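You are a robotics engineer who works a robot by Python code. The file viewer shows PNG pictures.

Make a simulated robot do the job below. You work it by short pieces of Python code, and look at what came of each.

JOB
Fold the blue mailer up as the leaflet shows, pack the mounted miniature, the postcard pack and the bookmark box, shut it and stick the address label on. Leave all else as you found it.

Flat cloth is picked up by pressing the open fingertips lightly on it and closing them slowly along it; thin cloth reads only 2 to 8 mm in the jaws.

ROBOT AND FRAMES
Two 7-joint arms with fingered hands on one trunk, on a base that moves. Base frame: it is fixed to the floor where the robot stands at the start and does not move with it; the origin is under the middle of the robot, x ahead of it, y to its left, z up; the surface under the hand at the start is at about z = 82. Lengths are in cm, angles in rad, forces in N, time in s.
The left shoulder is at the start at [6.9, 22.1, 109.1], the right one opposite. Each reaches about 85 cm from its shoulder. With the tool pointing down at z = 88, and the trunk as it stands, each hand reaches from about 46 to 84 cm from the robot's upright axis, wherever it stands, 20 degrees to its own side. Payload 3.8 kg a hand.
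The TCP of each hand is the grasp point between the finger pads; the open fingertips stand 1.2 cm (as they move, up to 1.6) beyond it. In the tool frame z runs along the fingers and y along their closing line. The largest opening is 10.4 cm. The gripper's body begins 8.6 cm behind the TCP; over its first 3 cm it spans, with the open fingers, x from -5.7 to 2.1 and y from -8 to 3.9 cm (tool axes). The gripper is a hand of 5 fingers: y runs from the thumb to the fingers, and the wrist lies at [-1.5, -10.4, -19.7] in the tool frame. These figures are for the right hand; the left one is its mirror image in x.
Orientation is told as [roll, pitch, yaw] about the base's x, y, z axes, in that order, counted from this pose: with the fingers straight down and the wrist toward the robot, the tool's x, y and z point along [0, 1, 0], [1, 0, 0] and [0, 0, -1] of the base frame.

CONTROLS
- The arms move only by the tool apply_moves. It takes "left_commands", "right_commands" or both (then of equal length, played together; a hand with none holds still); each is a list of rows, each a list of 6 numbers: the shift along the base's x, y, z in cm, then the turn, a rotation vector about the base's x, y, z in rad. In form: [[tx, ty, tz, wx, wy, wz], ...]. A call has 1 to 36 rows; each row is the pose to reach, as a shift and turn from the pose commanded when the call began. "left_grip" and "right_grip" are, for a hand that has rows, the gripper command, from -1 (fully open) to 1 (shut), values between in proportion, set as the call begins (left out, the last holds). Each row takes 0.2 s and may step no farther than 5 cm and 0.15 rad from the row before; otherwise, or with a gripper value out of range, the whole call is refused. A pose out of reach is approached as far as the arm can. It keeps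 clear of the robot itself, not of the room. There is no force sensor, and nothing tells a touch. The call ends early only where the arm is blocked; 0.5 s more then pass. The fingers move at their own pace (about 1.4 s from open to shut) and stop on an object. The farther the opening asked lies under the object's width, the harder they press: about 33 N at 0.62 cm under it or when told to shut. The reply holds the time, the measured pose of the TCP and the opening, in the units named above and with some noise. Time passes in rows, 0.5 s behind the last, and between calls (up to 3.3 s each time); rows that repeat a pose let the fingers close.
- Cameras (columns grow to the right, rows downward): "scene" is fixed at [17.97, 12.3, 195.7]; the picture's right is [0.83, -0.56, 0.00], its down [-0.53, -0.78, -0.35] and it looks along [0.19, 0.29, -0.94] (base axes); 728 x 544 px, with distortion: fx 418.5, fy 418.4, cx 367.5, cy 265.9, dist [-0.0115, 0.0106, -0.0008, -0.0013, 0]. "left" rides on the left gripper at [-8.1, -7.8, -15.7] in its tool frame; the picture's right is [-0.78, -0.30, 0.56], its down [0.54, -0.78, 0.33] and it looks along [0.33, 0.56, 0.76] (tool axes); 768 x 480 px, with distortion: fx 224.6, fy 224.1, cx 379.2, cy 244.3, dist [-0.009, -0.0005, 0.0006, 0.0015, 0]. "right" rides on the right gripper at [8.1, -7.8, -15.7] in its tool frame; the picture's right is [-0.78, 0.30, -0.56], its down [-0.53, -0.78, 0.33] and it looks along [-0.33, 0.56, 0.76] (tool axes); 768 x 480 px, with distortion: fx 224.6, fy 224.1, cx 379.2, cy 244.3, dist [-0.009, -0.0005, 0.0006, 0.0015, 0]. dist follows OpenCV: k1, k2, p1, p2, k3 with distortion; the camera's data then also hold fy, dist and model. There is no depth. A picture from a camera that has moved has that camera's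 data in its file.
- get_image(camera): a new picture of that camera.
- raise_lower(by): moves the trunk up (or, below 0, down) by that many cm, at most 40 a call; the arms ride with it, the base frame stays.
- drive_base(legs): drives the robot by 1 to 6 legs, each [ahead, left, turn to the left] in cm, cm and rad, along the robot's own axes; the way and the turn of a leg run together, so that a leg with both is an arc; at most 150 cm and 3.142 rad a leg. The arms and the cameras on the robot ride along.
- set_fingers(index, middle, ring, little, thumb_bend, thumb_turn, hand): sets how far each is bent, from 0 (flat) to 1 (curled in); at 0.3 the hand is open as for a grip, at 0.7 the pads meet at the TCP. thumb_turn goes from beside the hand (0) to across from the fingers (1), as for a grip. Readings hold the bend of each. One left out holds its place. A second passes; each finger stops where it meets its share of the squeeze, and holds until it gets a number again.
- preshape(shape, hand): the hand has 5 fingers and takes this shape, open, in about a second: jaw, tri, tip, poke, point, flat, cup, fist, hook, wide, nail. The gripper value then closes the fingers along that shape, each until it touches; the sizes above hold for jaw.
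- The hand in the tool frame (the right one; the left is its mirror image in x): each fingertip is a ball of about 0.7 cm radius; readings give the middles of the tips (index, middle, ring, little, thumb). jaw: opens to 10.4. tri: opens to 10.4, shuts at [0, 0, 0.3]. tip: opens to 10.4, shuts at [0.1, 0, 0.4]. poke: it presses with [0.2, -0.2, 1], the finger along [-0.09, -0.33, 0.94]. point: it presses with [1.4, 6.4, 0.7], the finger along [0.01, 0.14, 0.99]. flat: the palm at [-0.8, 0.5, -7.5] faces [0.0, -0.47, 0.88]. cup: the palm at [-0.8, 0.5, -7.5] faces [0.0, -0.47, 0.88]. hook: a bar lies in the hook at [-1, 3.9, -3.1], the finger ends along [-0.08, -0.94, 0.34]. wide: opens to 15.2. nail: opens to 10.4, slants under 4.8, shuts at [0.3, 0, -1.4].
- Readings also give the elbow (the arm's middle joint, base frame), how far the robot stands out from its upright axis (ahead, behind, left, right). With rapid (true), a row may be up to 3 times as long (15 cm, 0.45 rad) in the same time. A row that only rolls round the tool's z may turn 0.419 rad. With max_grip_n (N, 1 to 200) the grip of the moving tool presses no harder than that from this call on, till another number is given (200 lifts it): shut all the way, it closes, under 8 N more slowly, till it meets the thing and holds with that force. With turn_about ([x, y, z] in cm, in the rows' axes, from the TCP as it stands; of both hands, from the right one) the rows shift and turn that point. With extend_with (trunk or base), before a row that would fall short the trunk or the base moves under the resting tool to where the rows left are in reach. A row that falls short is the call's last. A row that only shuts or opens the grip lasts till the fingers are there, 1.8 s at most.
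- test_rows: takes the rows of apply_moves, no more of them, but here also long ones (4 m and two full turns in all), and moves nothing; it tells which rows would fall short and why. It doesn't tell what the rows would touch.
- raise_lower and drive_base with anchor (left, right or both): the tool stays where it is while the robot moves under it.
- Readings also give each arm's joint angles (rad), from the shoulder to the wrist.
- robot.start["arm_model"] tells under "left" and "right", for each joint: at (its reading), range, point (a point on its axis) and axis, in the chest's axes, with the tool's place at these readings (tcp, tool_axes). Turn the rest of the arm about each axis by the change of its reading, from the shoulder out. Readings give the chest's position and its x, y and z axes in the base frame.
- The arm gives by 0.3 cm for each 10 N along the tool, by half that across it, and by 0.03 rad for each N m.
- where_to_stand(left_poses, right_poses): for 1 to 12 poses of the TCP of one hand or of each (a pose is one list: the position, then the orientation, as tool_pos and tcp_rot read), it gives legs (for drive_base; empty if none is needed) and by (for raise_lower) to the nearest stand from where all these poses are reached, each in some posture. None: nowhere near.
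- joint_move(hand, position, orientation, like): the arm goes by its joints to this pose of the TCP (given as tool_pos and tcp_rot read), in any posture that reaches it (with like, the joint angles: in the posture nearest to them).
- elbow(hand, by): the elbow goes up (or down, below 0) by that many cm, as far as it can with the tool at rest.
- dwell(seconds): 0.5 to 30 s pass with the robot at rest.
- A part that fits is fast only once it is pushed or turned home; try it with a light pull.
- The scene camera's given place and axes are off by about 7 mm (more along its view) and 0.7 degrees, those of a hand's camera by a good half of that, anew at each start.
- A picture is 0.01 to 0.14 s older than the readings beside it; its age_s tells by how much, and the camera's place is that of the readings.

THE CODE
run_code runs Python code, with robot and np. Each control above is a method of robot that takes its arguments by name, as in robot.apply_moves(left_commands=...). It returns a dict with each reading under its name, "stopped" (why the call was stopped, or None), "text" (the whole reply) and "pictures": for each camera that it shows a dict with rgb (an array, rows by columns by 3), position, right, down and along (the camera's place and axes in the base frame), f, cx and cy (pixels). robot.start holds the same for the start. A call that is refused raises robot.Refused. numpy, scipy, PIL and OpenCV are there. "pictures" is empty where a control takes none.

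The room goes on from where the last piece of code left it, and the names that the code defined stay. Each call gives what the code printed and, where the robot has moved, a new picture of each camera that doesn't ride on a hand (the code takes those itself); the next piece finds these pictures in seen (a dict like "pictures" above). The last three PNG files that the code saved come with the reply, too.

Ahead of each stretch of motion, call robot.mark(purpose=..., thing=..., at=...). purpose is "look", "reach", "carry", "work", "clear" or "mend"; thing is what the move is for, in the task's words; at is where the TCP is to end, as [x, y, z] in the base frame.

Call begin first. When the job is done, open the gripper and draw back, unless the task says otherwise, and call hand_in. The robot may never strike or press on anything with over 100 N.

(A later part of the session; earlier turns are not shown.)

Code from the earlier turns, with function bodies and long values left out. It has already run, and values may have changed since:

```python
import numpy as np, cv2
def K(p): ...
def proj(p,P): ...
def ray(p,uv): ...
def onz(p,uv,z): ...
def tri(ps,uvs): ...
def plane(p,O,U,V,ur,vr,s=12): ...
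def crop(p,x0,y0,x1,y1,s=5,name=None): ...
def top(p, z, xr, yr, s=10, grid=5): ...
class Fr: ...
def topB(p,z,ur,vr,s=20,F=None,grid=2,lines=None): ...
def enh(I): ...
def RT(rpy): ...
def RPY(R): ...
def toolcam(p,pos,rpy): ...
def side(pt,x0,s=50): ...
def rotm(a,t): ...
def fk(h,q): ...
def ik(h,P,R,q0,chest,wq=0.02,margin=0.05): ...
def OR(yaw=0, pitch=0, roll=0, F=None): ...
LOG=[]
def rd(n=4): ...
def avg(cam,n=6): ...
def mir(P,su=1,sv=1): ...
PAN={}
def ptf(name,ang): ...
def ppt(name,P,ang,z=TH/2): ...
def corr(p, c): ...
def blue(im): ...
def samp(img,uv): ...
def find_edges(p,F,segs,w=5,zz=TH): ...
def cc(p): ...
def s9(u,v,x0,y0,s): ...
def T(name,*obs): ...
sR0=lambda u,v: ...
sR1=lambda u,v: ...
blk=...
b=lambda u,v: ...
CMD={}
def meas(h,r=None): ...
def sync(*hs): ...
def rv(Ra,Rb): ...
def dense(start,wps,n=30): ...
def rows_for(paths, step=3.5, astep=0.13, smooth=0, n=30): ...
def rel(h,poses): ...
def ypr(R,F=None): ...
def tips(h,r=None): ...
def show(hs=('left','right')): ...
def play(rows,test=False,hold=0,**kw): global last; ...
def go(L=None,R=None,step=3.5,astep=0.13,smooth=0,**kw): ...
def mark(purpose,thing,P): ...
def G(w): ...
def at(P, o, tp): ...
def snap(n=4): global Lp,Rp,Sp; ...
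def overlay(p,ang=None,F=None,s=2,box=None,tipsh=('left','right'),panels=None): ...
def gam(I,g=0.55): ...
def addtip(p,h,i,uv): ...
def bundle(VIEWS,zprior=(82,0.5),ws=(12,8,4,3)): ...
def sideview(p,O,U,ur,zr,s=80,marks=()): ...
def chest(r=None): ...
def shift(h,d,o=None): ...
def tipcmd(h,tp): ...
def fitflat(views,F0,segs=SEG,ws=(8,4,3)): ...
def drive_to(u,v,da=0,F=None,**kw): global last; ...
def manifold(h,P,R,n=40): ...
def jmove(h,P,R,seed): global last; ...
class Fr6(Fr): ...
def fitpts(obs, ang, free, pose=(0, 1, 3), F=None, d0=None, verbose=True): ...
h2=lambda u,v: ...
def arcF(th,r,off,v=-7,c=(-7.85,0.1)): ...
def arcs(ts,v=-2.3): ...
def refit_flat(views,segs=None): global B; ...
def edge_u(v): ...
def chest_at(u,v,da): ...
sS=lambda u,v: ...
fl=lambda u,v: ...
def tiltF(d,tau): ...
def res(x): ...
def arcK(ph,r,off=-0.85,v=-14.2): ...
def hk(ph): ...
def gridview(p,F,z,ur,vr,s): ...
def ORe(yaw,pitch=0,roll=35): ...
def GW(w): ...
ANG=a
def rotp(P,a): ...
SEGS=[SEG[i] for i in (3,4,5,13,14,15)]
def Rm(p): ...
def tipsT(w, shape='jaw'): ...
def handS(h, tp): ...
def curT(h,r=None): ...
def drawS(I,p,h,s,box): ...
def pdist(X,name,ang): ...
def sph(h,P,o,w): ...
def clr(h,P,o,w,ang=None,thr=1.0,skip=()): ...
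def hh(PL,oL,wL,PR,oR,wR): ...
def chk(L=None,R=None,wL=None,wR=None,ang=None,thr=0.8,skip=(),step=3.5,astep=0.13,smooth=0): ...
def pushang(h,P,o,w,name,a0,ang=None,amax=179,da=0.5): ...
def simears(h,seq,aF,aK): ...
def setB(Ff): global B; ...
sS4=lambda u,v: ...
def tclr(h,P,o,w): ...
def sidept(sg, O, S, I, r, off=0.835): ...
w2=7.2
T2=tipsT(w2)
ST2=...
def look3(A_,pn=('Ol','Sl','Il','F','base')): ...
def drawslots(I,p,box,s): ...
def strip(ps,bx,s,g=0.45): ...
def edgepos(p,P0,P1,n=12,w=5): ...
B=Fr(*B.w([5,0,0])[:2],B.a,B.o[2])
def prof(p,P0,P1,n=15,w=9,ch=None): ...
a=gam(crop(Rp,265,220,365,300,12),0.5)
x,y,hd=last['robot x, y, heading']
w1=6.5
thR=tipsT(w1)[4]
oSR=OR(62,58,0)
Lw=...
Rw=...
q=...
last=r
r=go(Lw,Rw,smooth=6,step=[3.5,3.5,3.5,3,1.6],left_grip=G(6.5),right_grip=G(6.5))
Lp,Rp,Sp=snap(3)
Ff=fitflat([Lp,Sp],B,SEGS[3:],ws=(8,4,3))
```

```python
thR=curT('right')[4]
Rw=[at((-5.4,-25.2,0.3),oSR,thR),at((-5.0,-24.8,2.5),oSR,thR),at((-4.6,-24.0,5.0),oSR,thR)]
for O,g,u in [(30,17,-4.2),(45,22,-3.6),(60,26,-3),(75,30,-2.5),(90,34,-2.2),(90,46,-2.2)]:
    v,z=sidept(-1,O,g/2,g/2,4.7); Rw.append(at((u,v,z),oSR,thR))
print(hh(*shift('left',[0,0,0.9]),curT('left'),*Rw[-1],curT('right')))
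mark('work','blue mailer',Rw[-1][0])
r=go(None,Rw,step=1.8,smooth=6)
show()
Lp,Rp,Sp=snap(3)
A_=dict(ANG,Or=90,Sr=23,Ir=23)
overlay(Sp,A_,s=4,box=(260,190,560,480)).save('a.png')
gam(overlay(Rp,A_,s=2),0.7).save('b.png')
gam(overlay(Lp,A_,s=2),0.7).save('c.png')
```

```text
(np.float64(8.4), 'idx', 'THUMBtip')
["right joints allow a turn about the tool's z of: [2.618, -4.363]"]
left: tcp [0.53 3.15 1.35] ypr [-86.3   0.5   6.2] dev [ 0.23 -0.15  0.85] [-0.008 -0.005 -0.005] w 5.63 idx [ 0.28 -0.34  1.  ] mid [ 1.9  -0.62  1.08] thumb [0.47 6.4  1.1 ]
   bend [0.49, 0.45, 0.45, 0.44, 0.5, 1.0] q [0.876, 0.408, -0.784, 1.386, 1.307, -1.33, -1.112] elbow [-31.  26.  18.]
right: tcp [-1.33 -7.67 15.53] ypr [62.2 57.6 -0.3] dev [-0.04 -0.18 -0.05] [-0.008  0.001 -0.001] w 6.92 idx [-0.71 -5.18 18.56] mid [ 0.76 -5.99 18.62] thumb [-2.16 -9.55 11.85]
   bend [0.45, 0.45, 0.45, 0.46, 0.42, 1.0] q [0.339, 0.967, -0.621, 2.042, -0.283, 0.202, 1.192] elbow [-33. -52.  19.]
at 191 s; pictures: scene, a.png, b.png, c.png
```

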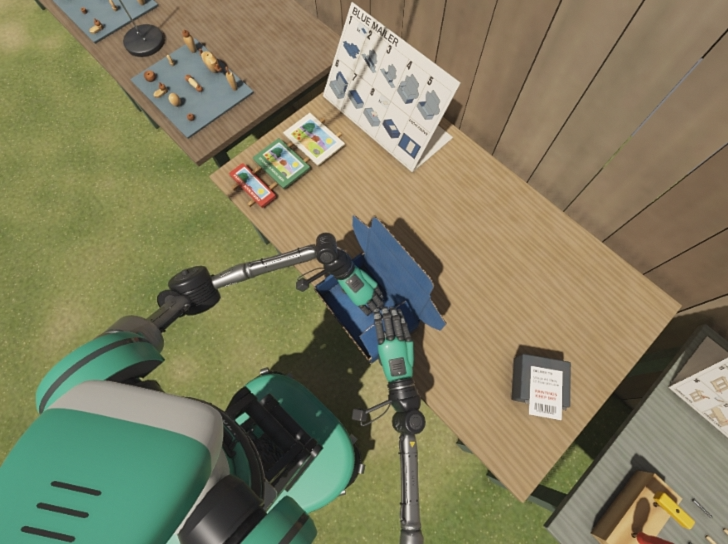

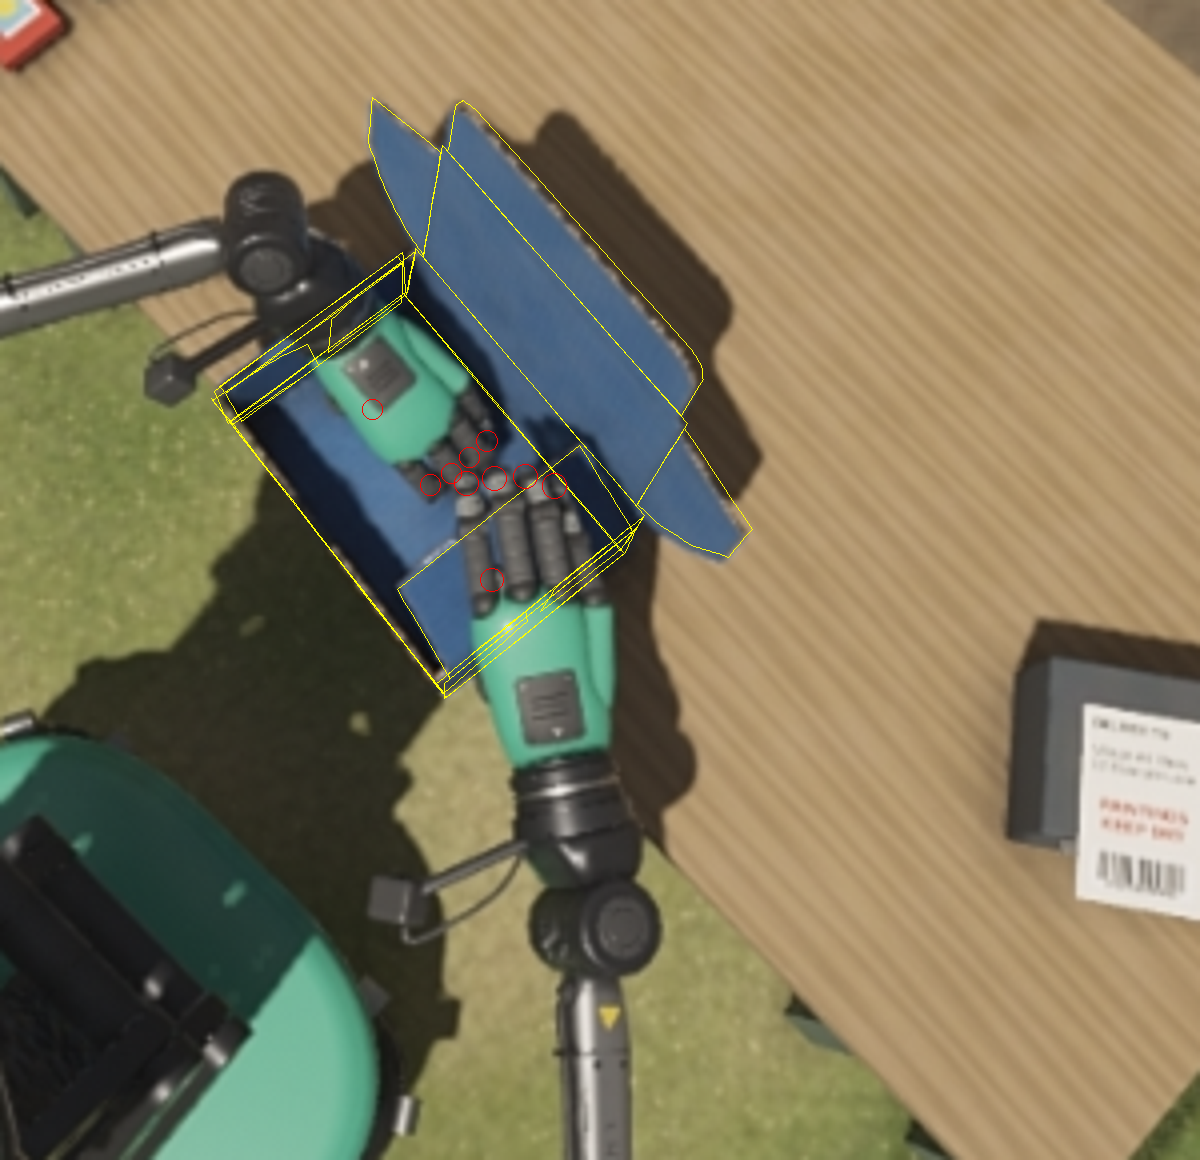

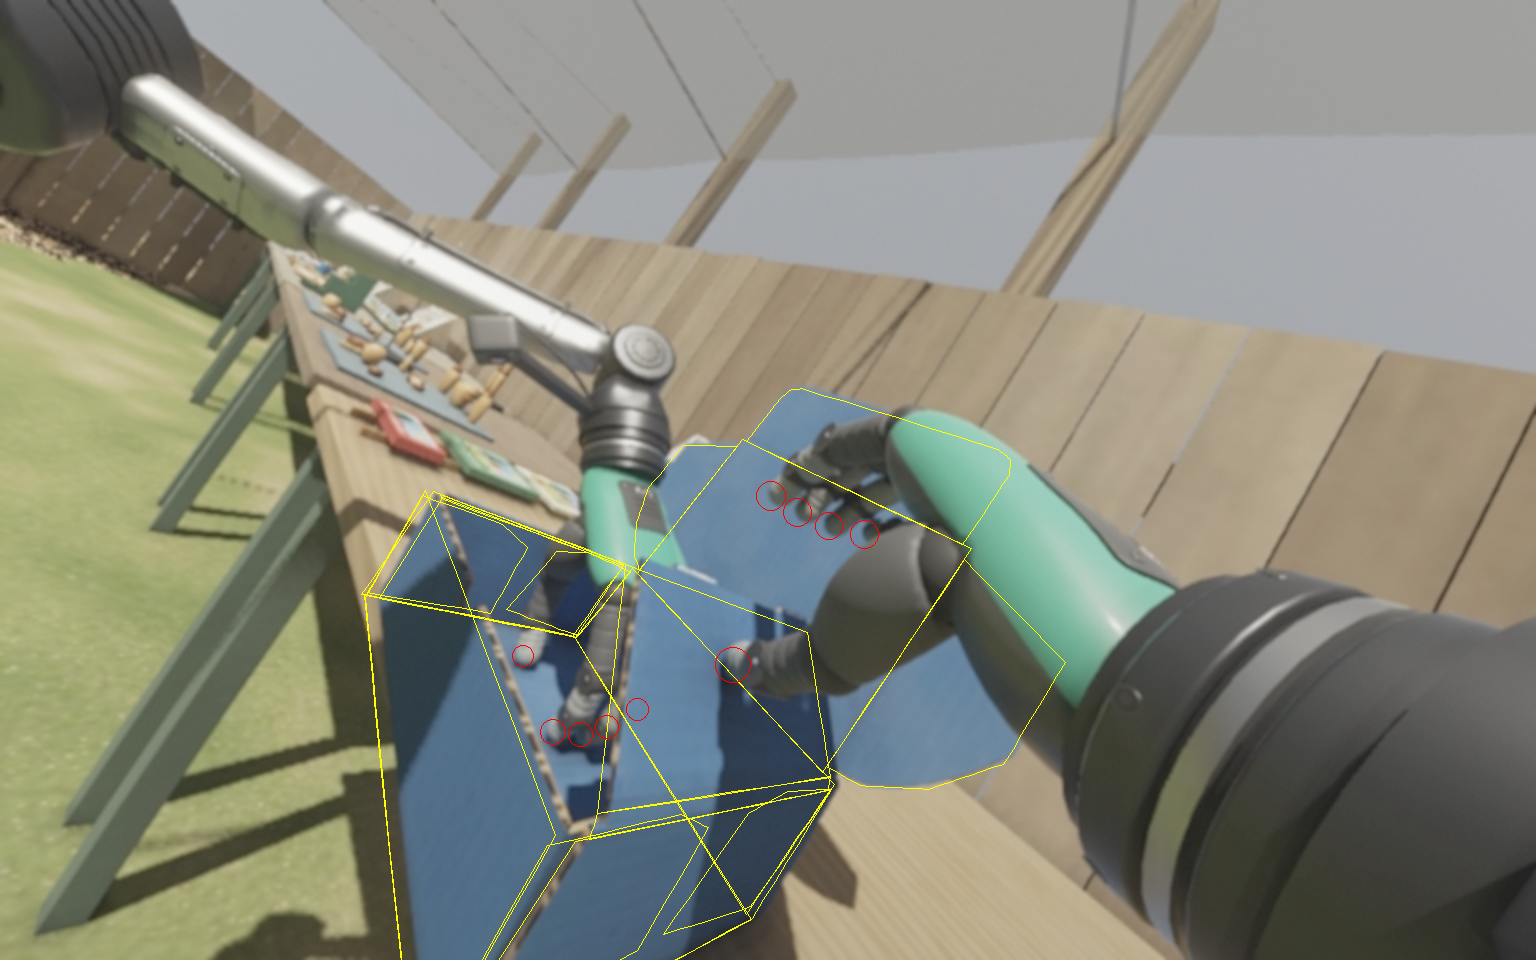

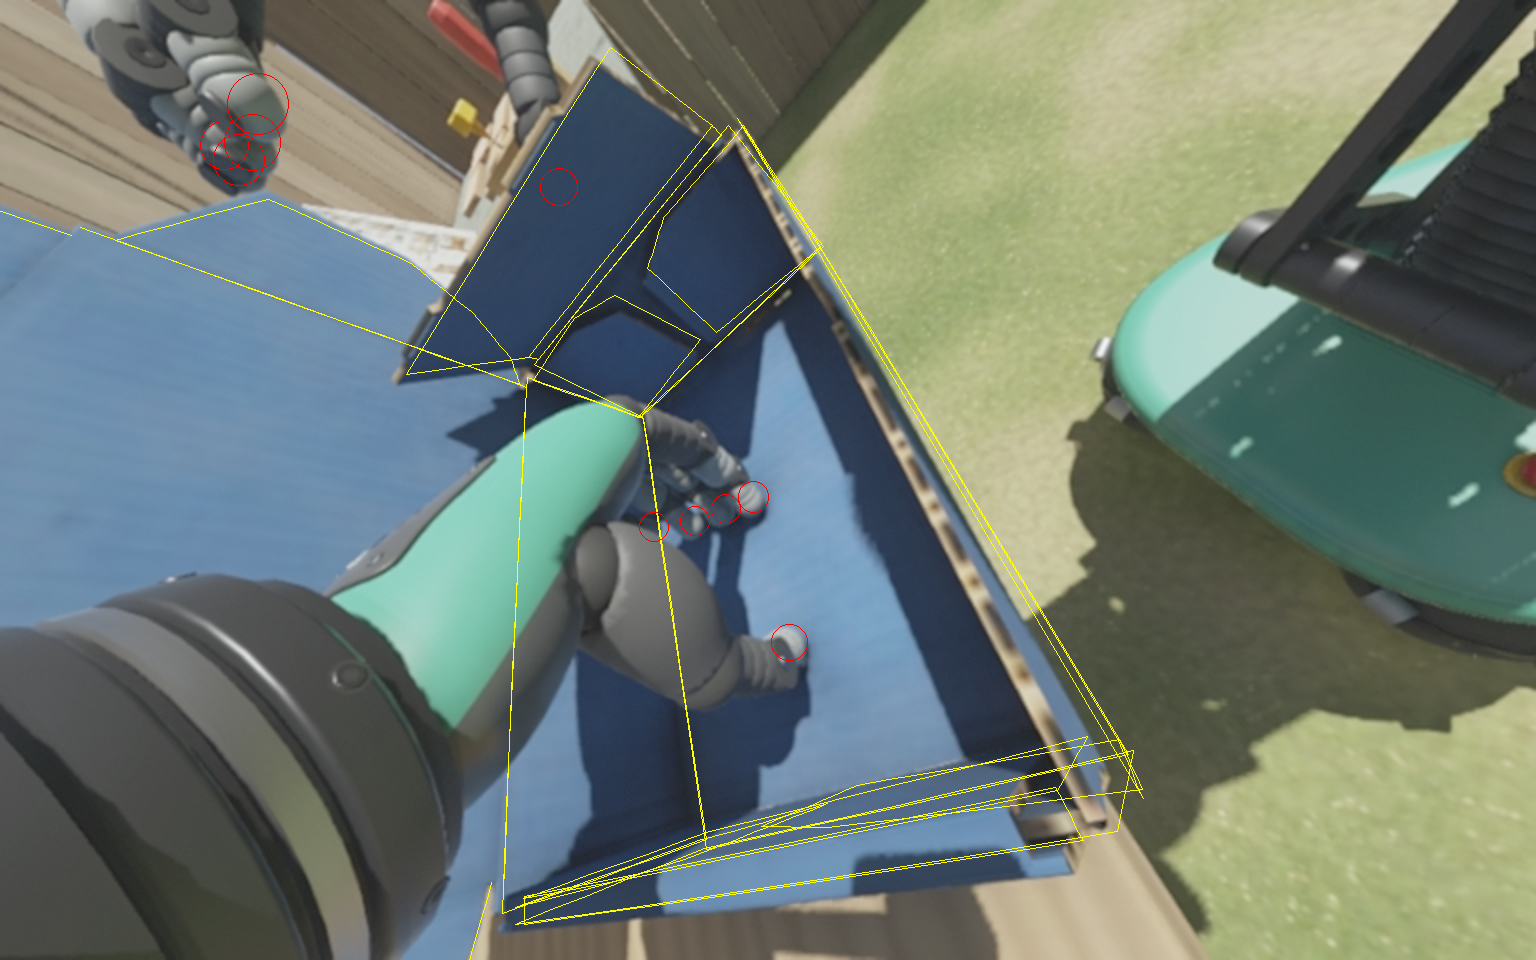

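```python
Rw=[]
for O,g in [(78,22),(62,8)]:
    v,z=sidept(-1,O,g/2,g/2,4.7); Rw.append(at((-2.0,v,z),oSR,thR))
v,z=sidept(-1,47,0,0,5.0); Rw.append(at((-1.8,v,z),oSR,thR))
mdR=T2[1]
Rw+=[at((0.8,-22,15.7),OR(68,57,0),mdR),at((1.2,-23.8,13),OR(73,56,0),mdR),at((1.4,-23,10.9),OR(76,56,0),mdR)]
mark('reach','blue mailer',Rw[-1][0])
r=go(None,Rw,step=2.5,smooth=5,right_grip=G(7.2))
show(['right'])
mdR=curT('right')[1]
Rw=[]
for O,g,pit,yw,rr in [(58,10,56,79,5.4),(73,20,54,84,5.4),(90,34,48,88,5.4),(90,62,38,90,5.4),(90,90,25,90,5.4)]:
    v,z=sidept(-1,O,g/2,g/2,rr); Rw.append(at((1.4,v,z),OR(yw,pit,0),mdR))
go(None,Rw,step=1.8,astep=0.1,smooth=6,test=True)
Lp,Rp,Sp=snap(2)
overlay(Sp,dict(ANG,Or=55,Sr=5,Ir=5),s=4,box=(260,190,560,480)).save('a.png')
gam(overlay(Rp,dict(ANG,Or=55,Sr=5,Ir=5),s=2),0.7).save('b.png')
```

```text
["right joints allow a turn about the tool's z of: [4.014, -4.363]"]
right: tcp [ -0.33 -25.57   7.53] ypr [76.2 56.1 -0.3] dev [-0.   -0.18 -0.03] [ 0.001 -0.004 -0.002] w 7.28 idx [ -0.24 -22.69  10.83] mid [  1.44 -23.14  10.83] thumb [ -0.8  -27.73   3.7 ]
   bend [0.42, 0.42, 0.43, 0.45, 0.42, 0.99] q [0.218, 1.045, -0.419, 1.482, -0.293, 1.075, 1.203] elbow [-34. -54.  21.]
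12 rows: every row is in reach
right fingertips at the last pose, as now bent (base frame): [[32.6, 30.6, 91.2], [34.3, 30.8, 91.2], [36.0, 30.7, 91.5], [37.4, 30.1, 92.5], [33.8, 22.8, 87.6]]
at 194 s; pictures: scene, a.png, b.png
```

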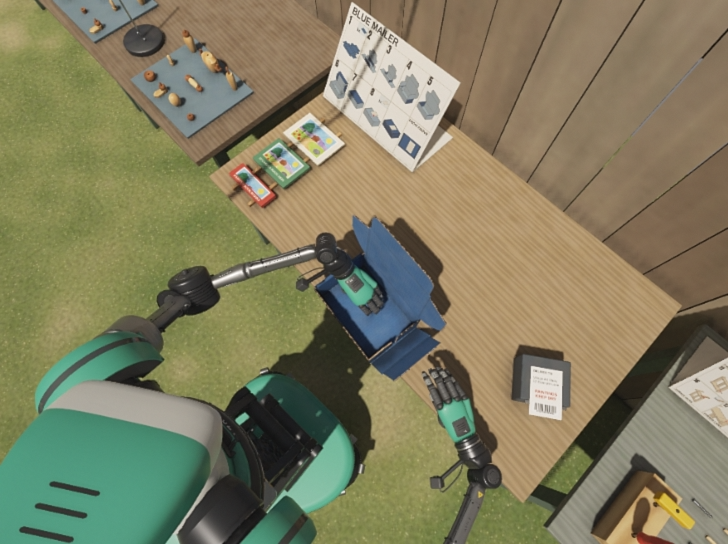

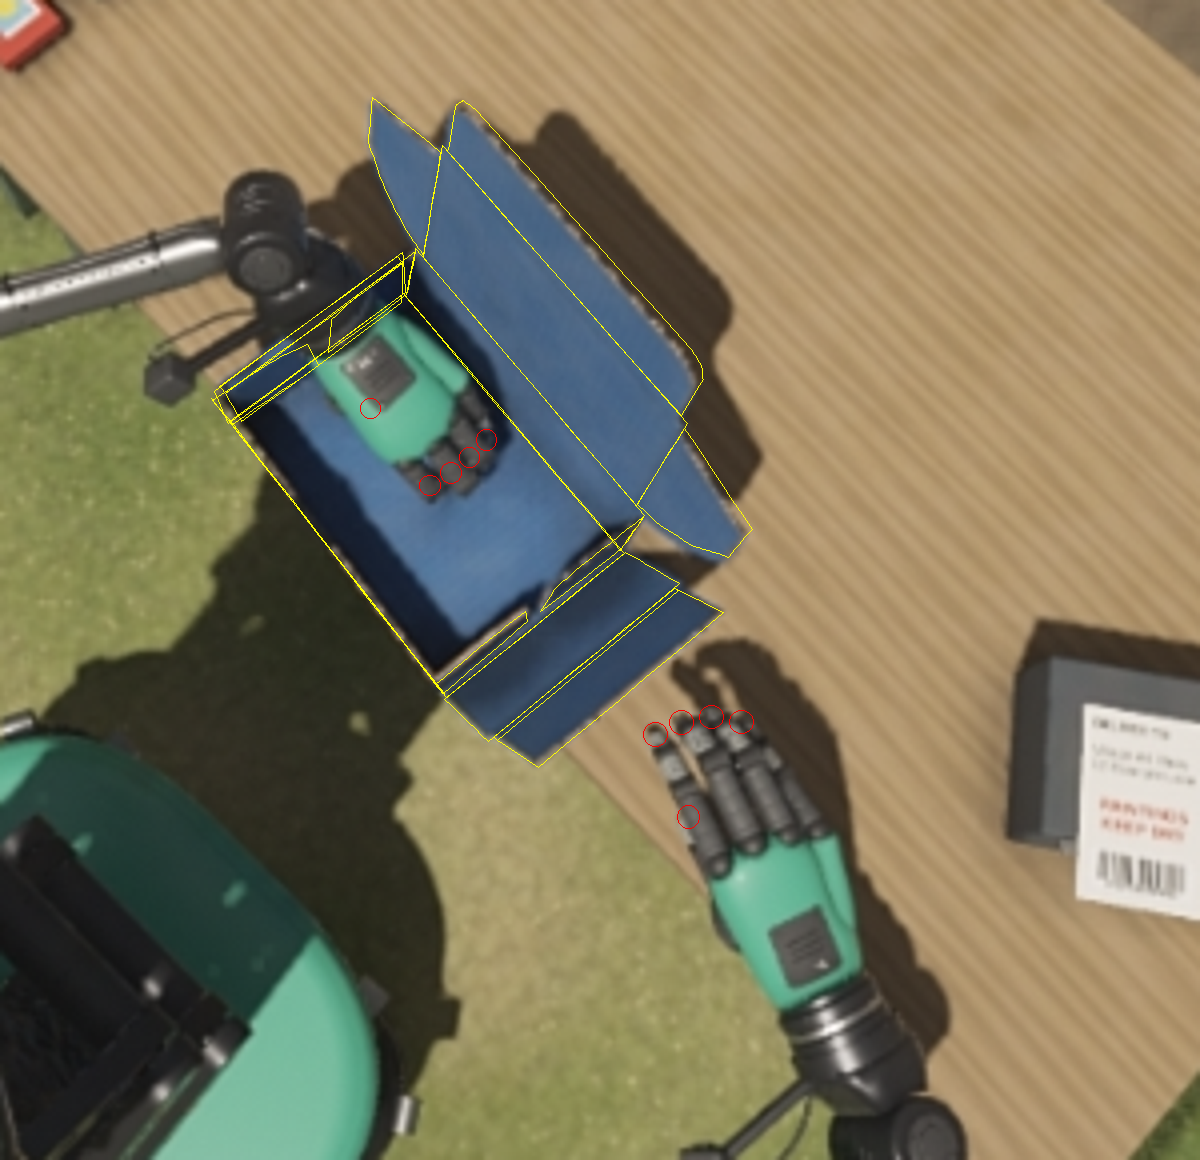

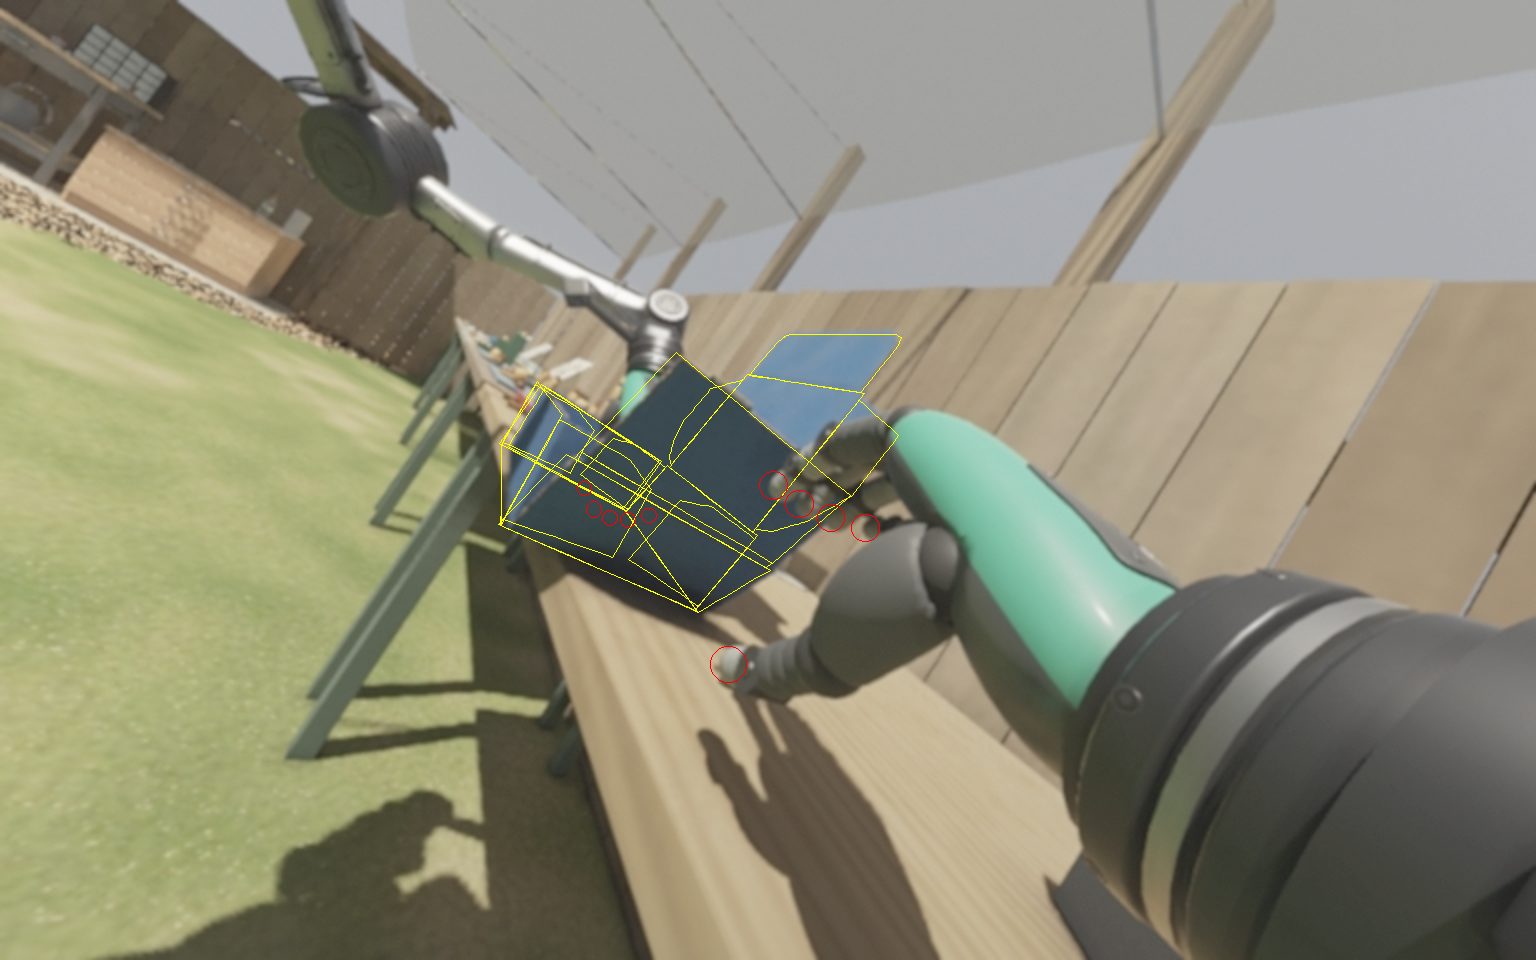

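```python
for O,g,pit,yw,rr in [(91,105,18,90,5.35),(91,120,11,90,5.3),(90,137,4,90,5.3),(90,152,0,90,5.4)]:
    v,z=sidept(-1,O,g/2,g/2,rr); Rw.append(at((1.4,v,z),OR(yw,pit,0),mdR))
mark('work','blue mailer',Rw[-1][0])
r=go(None,Rw,step=[1.8]*5+[1.1]*4,astep=0.1,smooth=6)
show()
Lp,Rp,Sp=snap(3)
A_=dict(ANG,Or=90,Sr=76,Ir=76)
pn=('Or','Sr','Ir','F','base')
gam(overlay(Sp,A_,s=9,box=(330,280,450,400),panels=pn),0.7).save('a.png')
gam(overlay(Rp,A_,s=4,box=(210,100,490,400),panels=pn),0.6).save('b.png')
gam(overlay(Lp,A_,s=4,box=(220,20,480,290),panels=pn),0.55).save('c.png')
```

```text
["right joints allow a turn about the tool's z of: [0.349, -5.585]"]
left: tcp [0.52 3.19 1.33] ypr [-86.2   0.6   6.2] dev [ 0.22 -0.11  0.83] [-0.01  -0.005 -0.003] w 5.71 idx [ 0.24 -0.37  1.03] mid [ 1.9  -0.58  1.07] thumb [0.41 6.53 1.09]
   bend [0.49, 0.45, 0.45, 0.44, 0.5, 1.0] q [0.873, 0.407, -0.785, 1.382, 1.307, -1.328, -1.114] elbow [-31.  26.  18.]
right: tcp [  0.05 -12.78   4.02] ypr [89.9  0.2 -0.1] dev [-0.21 -0.17  0.14] [ 0.004 -0.002 -0.002] w 7.34 idx [-0.55 -8.41  3.67] mid [ 1.14 -8.42  3.71] thumb [  0.1  -17.19   3.7 ]
   bend [0.42, 0.42, 0.43, 0.45, 0.42, 0.99] q [1.162, 0.85, -1.25, 1.634, -1.452, 1.028, 2.332] elbow [-21. -47.  27.]
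at 197 s; pictures: scene, a.png, b.png, c.png
```

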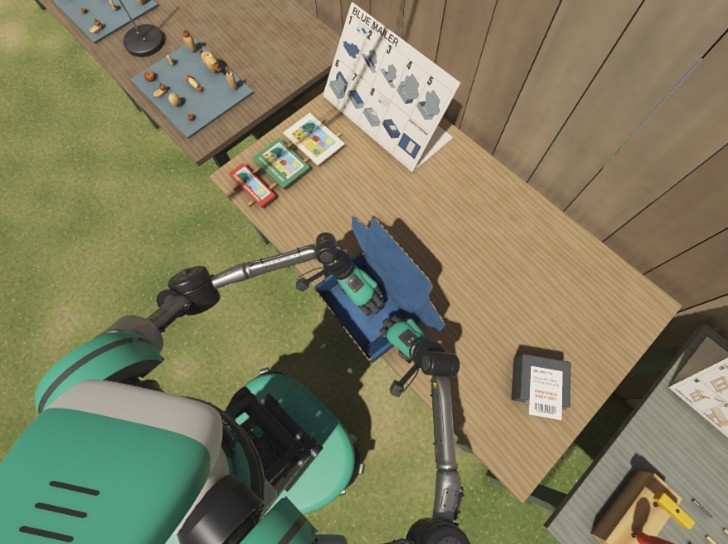

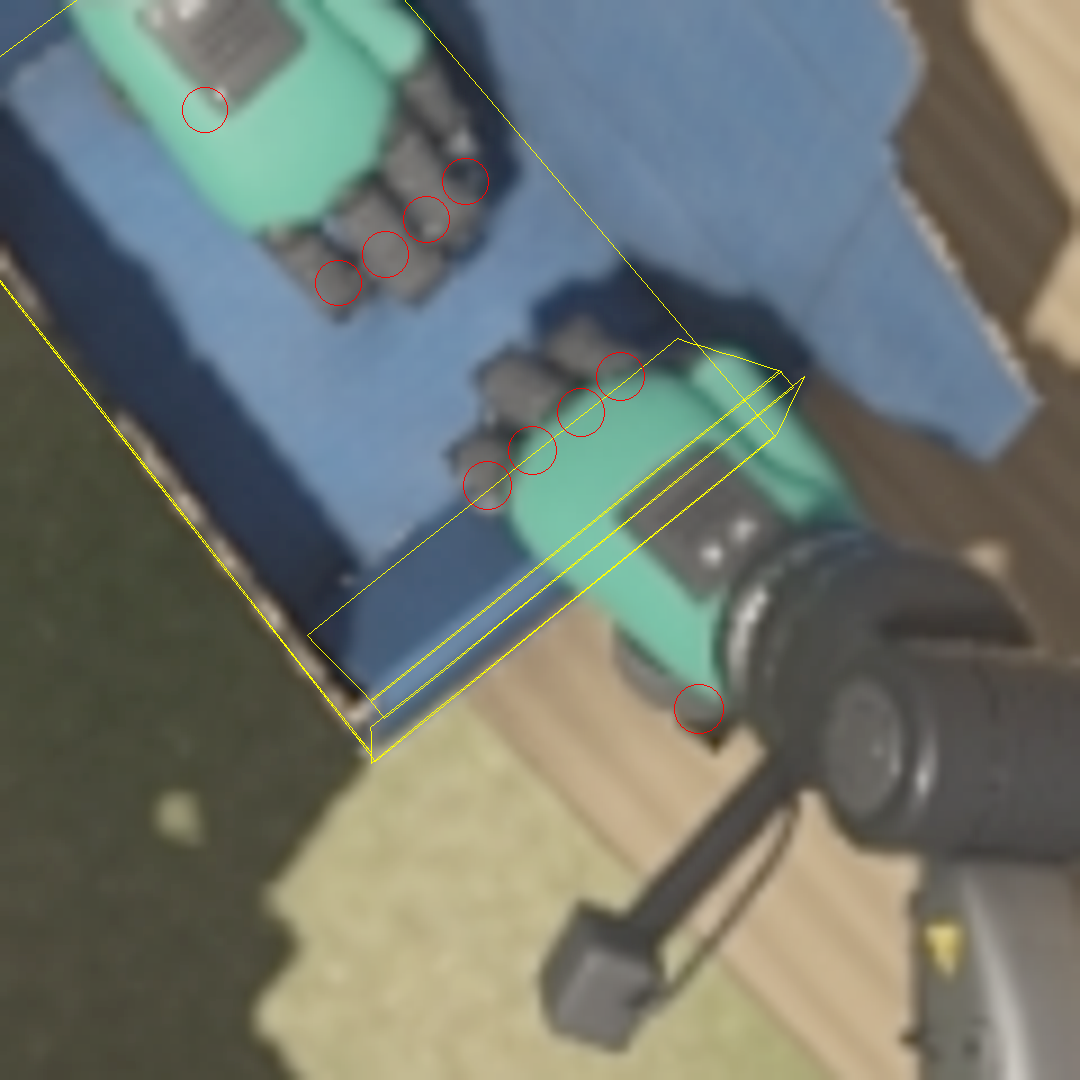

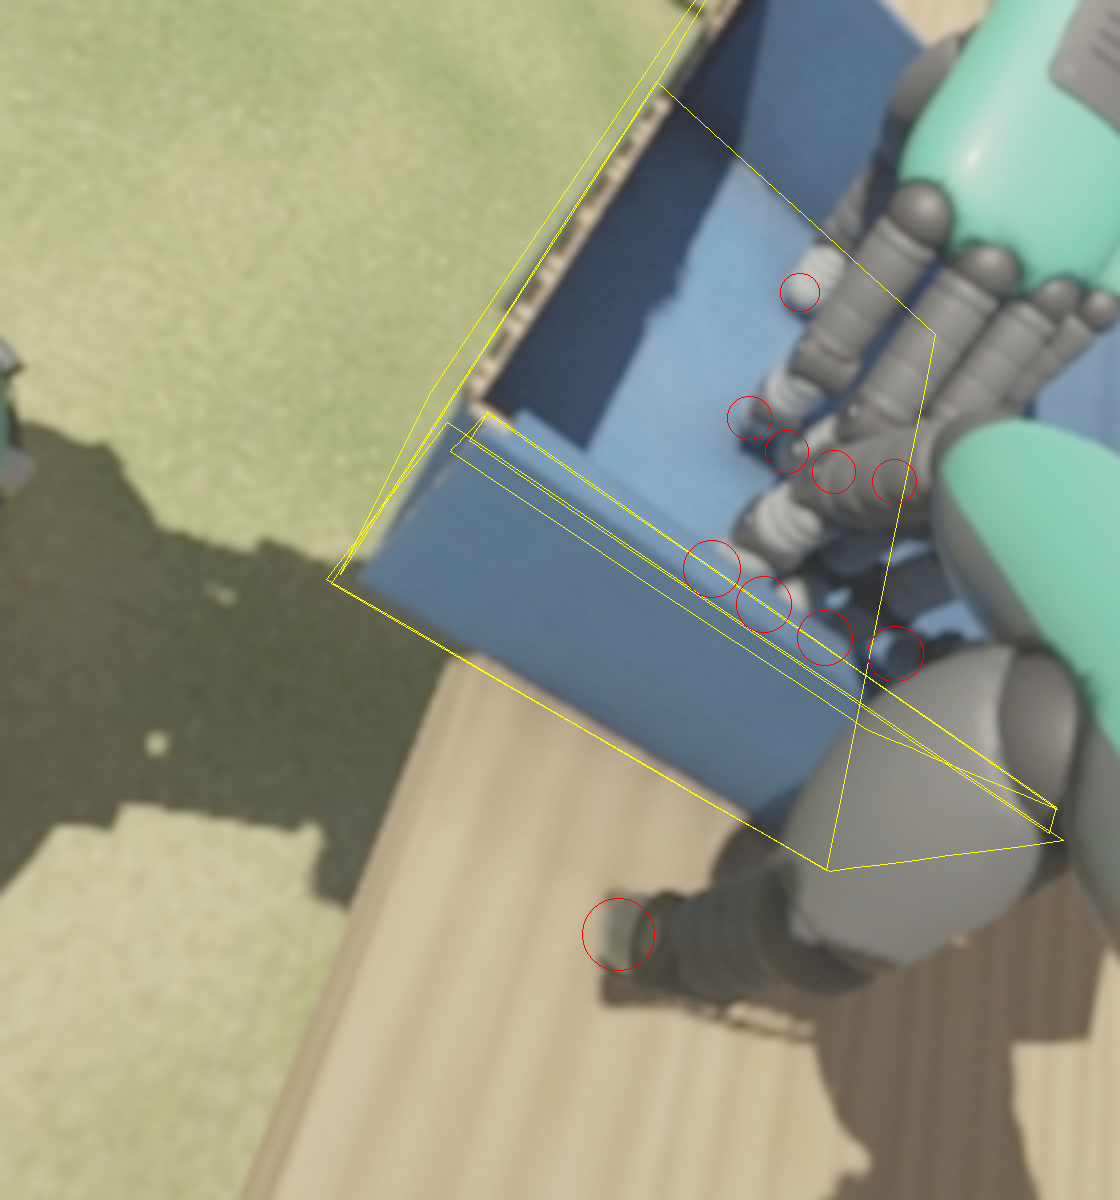

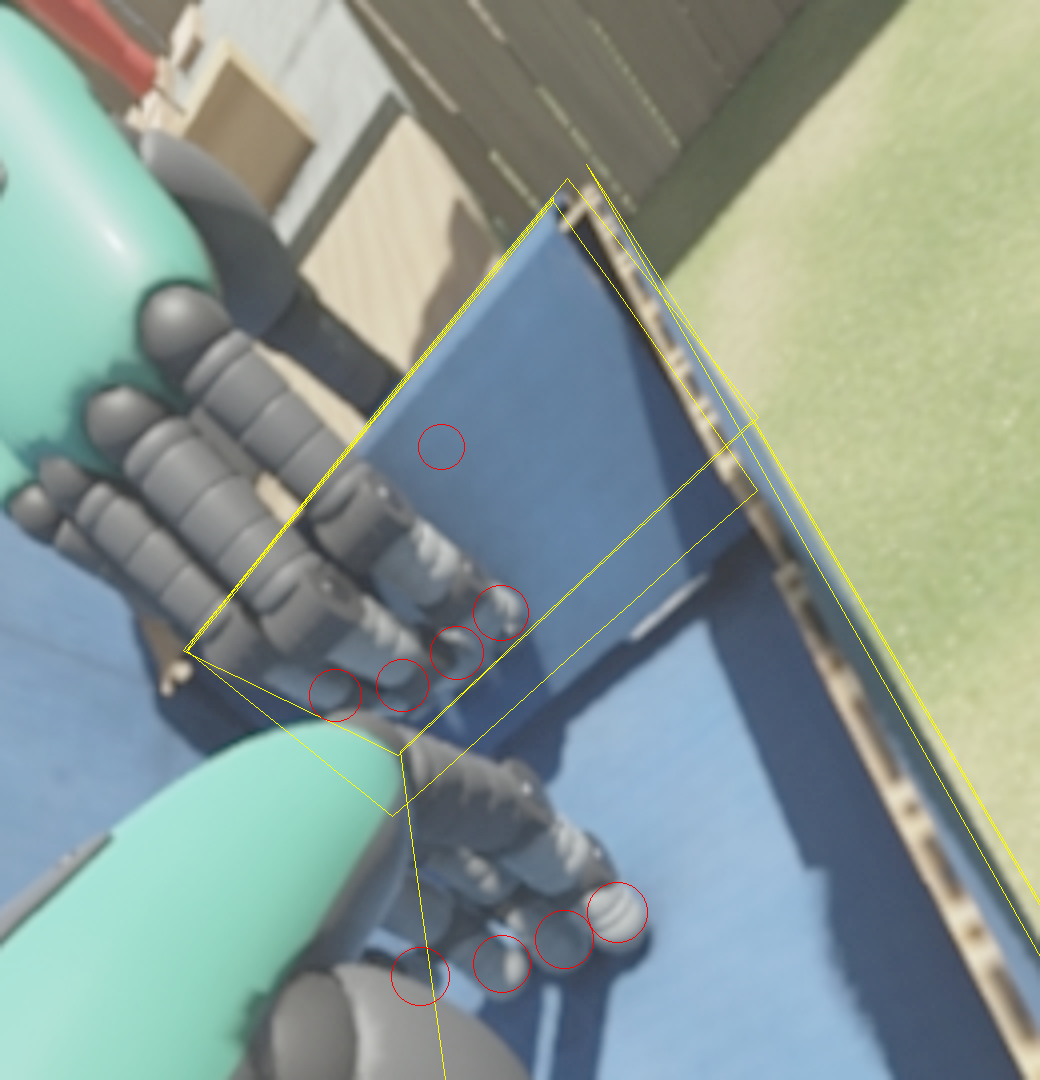

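```python
import inspect
print(ANG)
print(CMD)
Lp,Rp,Sp=snap(3)
from PIL import Image
Image.fromarray(Lp['rgb']).save('L.png'); Image.fromarray(Rp['rgb']).save('R.png'); Image.fromarray(Sp['rgb']).save('S.png')
```

```text
{'F': 85, 'K': 82, 'L': np.float64(1.6436654413654075), 'Fer': np.float64(90.66305310712383), 'Ker': np.float64(90.10381904221691), 'Kel': 92, 'Fel': 94, 'Ol': 90, 'Sl': 90, 'Il': 90}
{'left': (array([32.583, 40.486, 82.61 ]), array([[ 0.984,  0.144,  0.103],
       [ 0.143, -0.99 ,  0.015],
       [ 0.105, -0.   , -0.995]])), 'right': (array([33.727, 24.611, 85.994]), array([[-0.997, -0.074, -0.   ],
       [-0.074,  0.997, -0.   ],
       [-0.   ,  0.   , -1.   ]]))}
at 197 s; pictures: L.png, R.png, S.png
```

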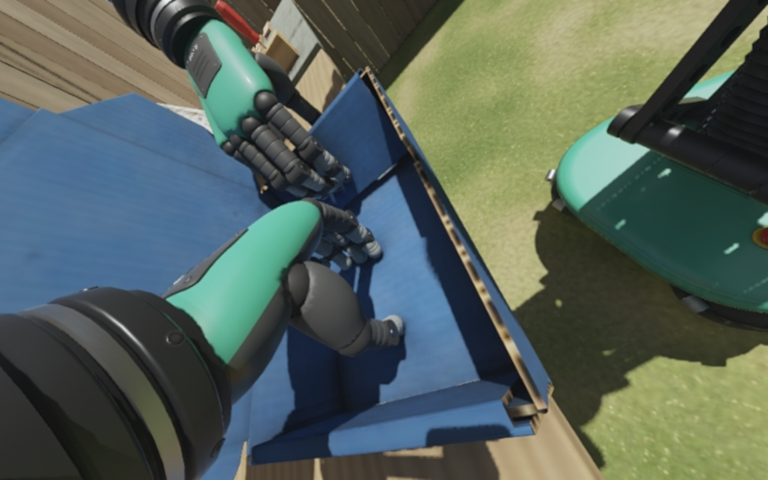

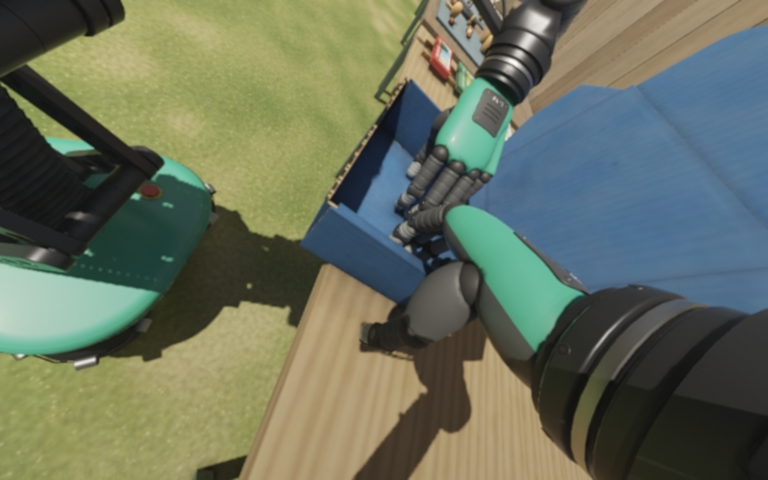

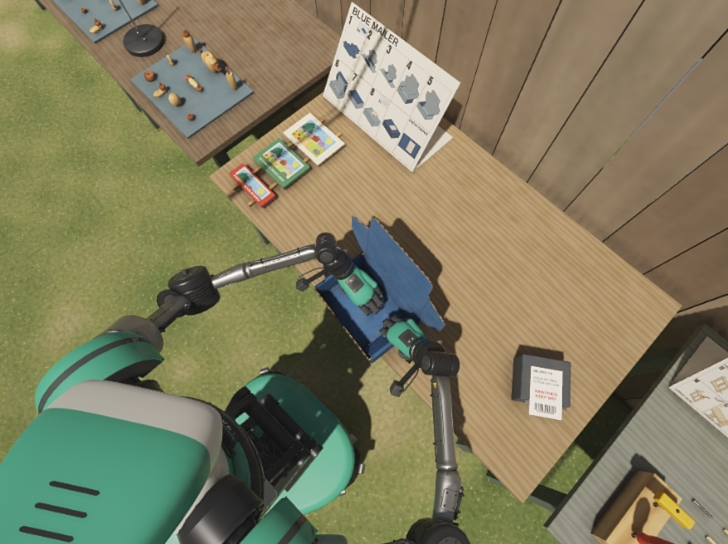

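```python
show()
print(PAN)
print(B.o,B.a)
print({k:v for k,v in last.items() if k not in('pictures','text')})
```

```text
left: tcp [0.52 3.19 1.33] ypr [-86.2   0.6   6.2] dev [ 0.22 -0.11  0.83] [-0.01  -0.005 -0.003] w 5.71 idx [ 0.24 -0.37  1.03] mid [ 1.9  -0.58  1.07] thumb [0.41 6.53 1.09]
   bend [0.49, 0.45, 0.45, 0.44, 0.5, 1.0] q [0.873, 0.407, -0.785, 1.382, 1.307, -1.328, -1.114] elbow [-31.  26.  18.]
right: tcp [  0.05 -12.78   4.02] ypr [89.9  0.2 -0.1] dev [-0.21 -0.17  0.14] [ 0.004 -0.002 -0.002] w 7.34 idx [-0.55 -8.41  3.67] mid [ 1.14 -8.42  3.71] thumb [  0.1  -17.19   3.7 ]
   bend [0.42, 0.42, 0.43, 0.45, 0.42, 0.99] q [1.162, 0.85, -1.25, 1.634, -1.452, 1.028, 2.332] elbow [-21. -47.  27.]
{'base': (None, None, None, [(-7.75, -12.2), (7.75, -12.2), (7.75, 12.2), (-7.75, 12.2)]), 'F': ('base', (-7.75, 0), (0, 1), [(-7.75, -11.88), (-15.35, -11.88), (-15.35, 11.88), (-7.75, 11.88)]), 'K': ('base', (7.75, 0), (0, -1), [(7.75, -11.88), (15.35, -11.88), (15.35, 11.88), (7.75, 11.88)]), 'Fel': ('F', (0, 11.88), (1, 0), [(-8.1, 11.88), (-8.1, 19.2), (-13.55, 19.2), (-14.7, 16.9), (-15.0, 11.88)]), 'Kel': ('K', (0, 11.88), (1, 0), [(8.1, 11.88), (8.1, 19.2), (13.55, 19.2), (14.7, 16.9), (15.0, 11.88)]), 'Ol': ('base', (0, 12.2), (1, 0), [(-7.9, 12.2), (-7.9, 19.78), (7.9, 19.78), (7.9, 12.2)]), 'Sl': ('Ol', (0, 19.78), (1, 0), [(-7.45, 19.78), (-7.45, 20.4), (7.45, 20.4), (7.45, 19.78)]), 'Il': ('Sl', (0, 20.4), (1, 0), [(-7.45, 20.4), (-7.15, 27.7), (7.15, 27.7), (7.45, 20.4)]), 'Fer': ('F', (0, -11.88), (-1, 0), [(-8.1, -11.88), (-8.1, -19.2), (-13.55, -19.2), (-14.7, -16.9), (-15.0, -11.88)]), 'Ker': ('K', (0, -11.88), (-1, 0), [(8.1, -11.88), (8.1, -19.2), (13.55, -19.2), (14.7, -16.9), (15.0, -11.88)]), 'Or': ('base', (0, -12.2), (-1, 0), [(-7.9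, -12.2), (-7.9, -19.78), (7.9, -19.78), (7.9, -12.2)]), 'Sr': ('Or', (0, -19.78), (-1, 0), [(-7.45, -19.78), (-7.45, -20.4), (7.45, -20.4), (7.45, -19.78)]), 'Ir': ('Sr', (0, -20.4), (-1, 0), [(-7.45, -20.4), (-7.15, -27.7), (7.15, -27.7), (7.45, -20.4)]), 'L': ('K', (15.35, 0), (0, -1), [(15.35, -11.05), (30.6, -11.05), (30.6, 11.05), (15.35, 11.05)]), 'T': ('L', (30.6, 0), (0, -1), [(30.6, -10.5), (36, -10.5), (37.05, -10.05), (37.5, -9), (37.5, 9), (37.05, 10.05), (36, 10.5), (30.6, 10.5)]), 'Dl': ('L', (0, 11.05), (1, 0), [(15.7, 11.05), (16.3, 13.0), (18.5, 15.6), (21.7, 17.6), (27.4, 17.6), (29.8, 11.05)]), 'Dr': ('L', (0, -11.05), (-1, 0), [(15.7, -11.05), (16.3, -13.0), (18.5, -15.6), (21.7, -17.6), (27.4, -17.6), (29.8, -11.05)])}
[32.529 37.173 82.11 ] 0.07444684184830844
{'stopped': None, 'time_s': 197.3, 'left_tool_pos': [32.81, 40.39, 83.44], 'left_tcp_rot': [0.109, -0.01, -1.43], 'left_grip_width': 5.71, 'left_shape': 'jaw', 'left_bend': [0.49, 0.45, 0.45, 0.44, 0.5, 1.0], 'left_fingertips': [[-0.55, 3.53, 0.28], [1.09, 3.85, 0.42], [2.72, 4.0, 0.0], [4.28, 4.19, -1.18], [0.09, -3.34, 0.22]], 'left_joint angles': [0.873, 0.407, -0.785, 1.382, 1.307, -1.328, -1.114], 'left_elbow': [-0.38, 61.1, 99.83], 'right_tool_pos': [33.53, 24.43, 86.13], 'right_tcp_rot': [-0.002, -0.004, 1.643], 'right_grip_width': 7.34, 'right_shape': 'jaw', 'right_bend': [0.42, 0.42, 0.43, 0.45, 0.42, 0.99], 'right_fingertips': [[0.61, 4.37, 0.37], [-1.08, 4.36, 0.33], [-2.84, 4.29, -0.07], [-4.21, 4.24, -1.23], [-0.06, -4.41, 0.3]], 'right_joint angles': [1.162, 0.85, -1.25, 1.634, -1.452, 1.028, 2.332], 'right_elbow': [15.25, -11.35, 108.64], "right joints allow a turn about the tool's z of": [0.349, -5.585], 'trunk travel left (down, up)': [-25.7, 19.9], 'robot x, y, heading': [-17.06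, 24.05, 0.229], 'stands out': [57.9, 37.7, 39.7, 49.7], 'chest position': [-17.18, 24.32, 118.62], 'chest axes': [[0.9675, 0.2312, -0.1028], [-0.2325, 0.9726, 0.0], [0.1, 0.0239, 0.9947]]}
at 197 s; pictures: none, as the robot has not moved
```

```python
ang=dict(ANG,Or=90,Sr=90,Ir=80)
oR=CMD['right'][1]
for z,w in [(3.0,4.0),(2.0,4.0),(2.0,2.0),(2.0,1.0)]:
    print(z,w,clr('right',[0.4,-11.8+-0.3,z],oR,w,ang,1.0), hh(B.l(meas('left')[0]),CMD['left'][1],curT('left'),np.array([0.4,-11.8,z]),oR,w))
```

```text
3.0 4.0 ['Ir:MIDtip 0.44'] (np.float64(3.2), 'ring', 'ring')
2.0 4.0 ['base:MIDtip 0.72', 'Ir:MIDtip 0.26'] (np.float64(3.1), 'ring', 'ring')
2.0 2.0 ['base:MIDtip 0.72', 'Fer:IDXtip 0.60', 'Ker:MIDtip 0.63', 'Or:THUMBtip 0.87', 'Ir:MIDtip -0.72'] (np.float64(3.7), 'ring', 'ring')
2.0 1.0 ['base:MIDtip 0.72', 'Fer:IDXtip 0.12', 'Ker:MIDtip 0.13', 'Or:THUMBtip 0.37', 'Ir:idx -0.68'] (np.float64(4.0), 'ring', 'ring')
at 197 s; pictures: none, as the robot has not moved
```

```python
mark('work','mailer: right inner side wall',[0.4,-11.7,2.0])
oR=CMD['right'][1]
go(R=[([0.4,-11.8,3.0],oR)],step=0.3,right_grip=G(4.0)); show()
go(R=[([0.4,-11.7,2.0],oR)],step=0.4); show()
Lp,Rp,Sp=snap(2)
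gam(crop(Lp,230,60,480,300,4)).save('L.png'); gam(crop(Rp,280,140,520,380,4)).save('R.png')
```

```text
["right joints allow a turn about the tool's z of: [0.349, -5.585]"]
left: tcp [0.52 3.2  1.33] ypr [-86.2   0.6   6.2] dev [ 0.22 -0.1   0.83] [-0.01  -0.005 -0.003] w 5.71 idx [ 0.24 -0.36  1.03] mid [ 1.9  -0.57  1.07] thumb [0.41 6.54 1.09]
   bend [0.49, 0.45, 0.45, 0.44, 0.5, 1.0] q [0.873, 0.407, -0.785, 1.382, 1.307, -1.328, -1.114] elbow [-31.  26.  18.]
right: tcp [  0.33 -12.02   3.17] ypr [90.   0.2 -0.1] dev [-0.07 -0.22  0.17] [ 0.003 -0.002 -0.   ] w 4.66 idx [-0.29 -8.71  2.84] mid [ 1.44 -8.61  2.77] thumb [  0.3  -14.46   2.86]
   bend [0.5, 0.49, 0.47, 0.47, 0.57, 1.0] q [1.155, 0.819, -1.258, 1.604, -1.464, 1.016, 2.328] elbow [-21. -46.  26.]
["right joints allow a turn about the tool's z of: [0.349, -5.585]"]
left: tcp [0.42 3.19 1.39] ypr [-86.2   0.6   6.2] dev [ 0.12 -0.11  0.89] [-0.01  -0.005 -0.003] w 5.71 idx [ 0.14 -0.36  1.09] mid [ 1.8  -0.57  1.13] thumb [0.31 6.53 1.15]
   bend [0.49, 0.45, 0.45, 0.44, 0.5, 1.0] q [0.873, 0.407, -0.785, 1.382, 1.307, -1.328, -1.114] elbow [-31.  26.  18.]
right: tcp [  0.46 -11.72   2.36] ypr [90.1  0.3 -0.2] dev [ 0.06 -0.02  0.36] [ 0.005 -0.003  0.002] w 3.99 idx [-0.06 -9.06  2.03] mid [ 1.58 -9.01  1.95] thumb [  0.44 -14.54   2.12]
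   bend [0.55, 0.55, 0.55, 0.54, 0.55, 1.0] q [1.145, 0.805, -1.262, 1.587, -1.47, 1.004, 2.316] elbow [-20. -46.  26.]
at 200 s; pictures: scene, L.png, R.png
```

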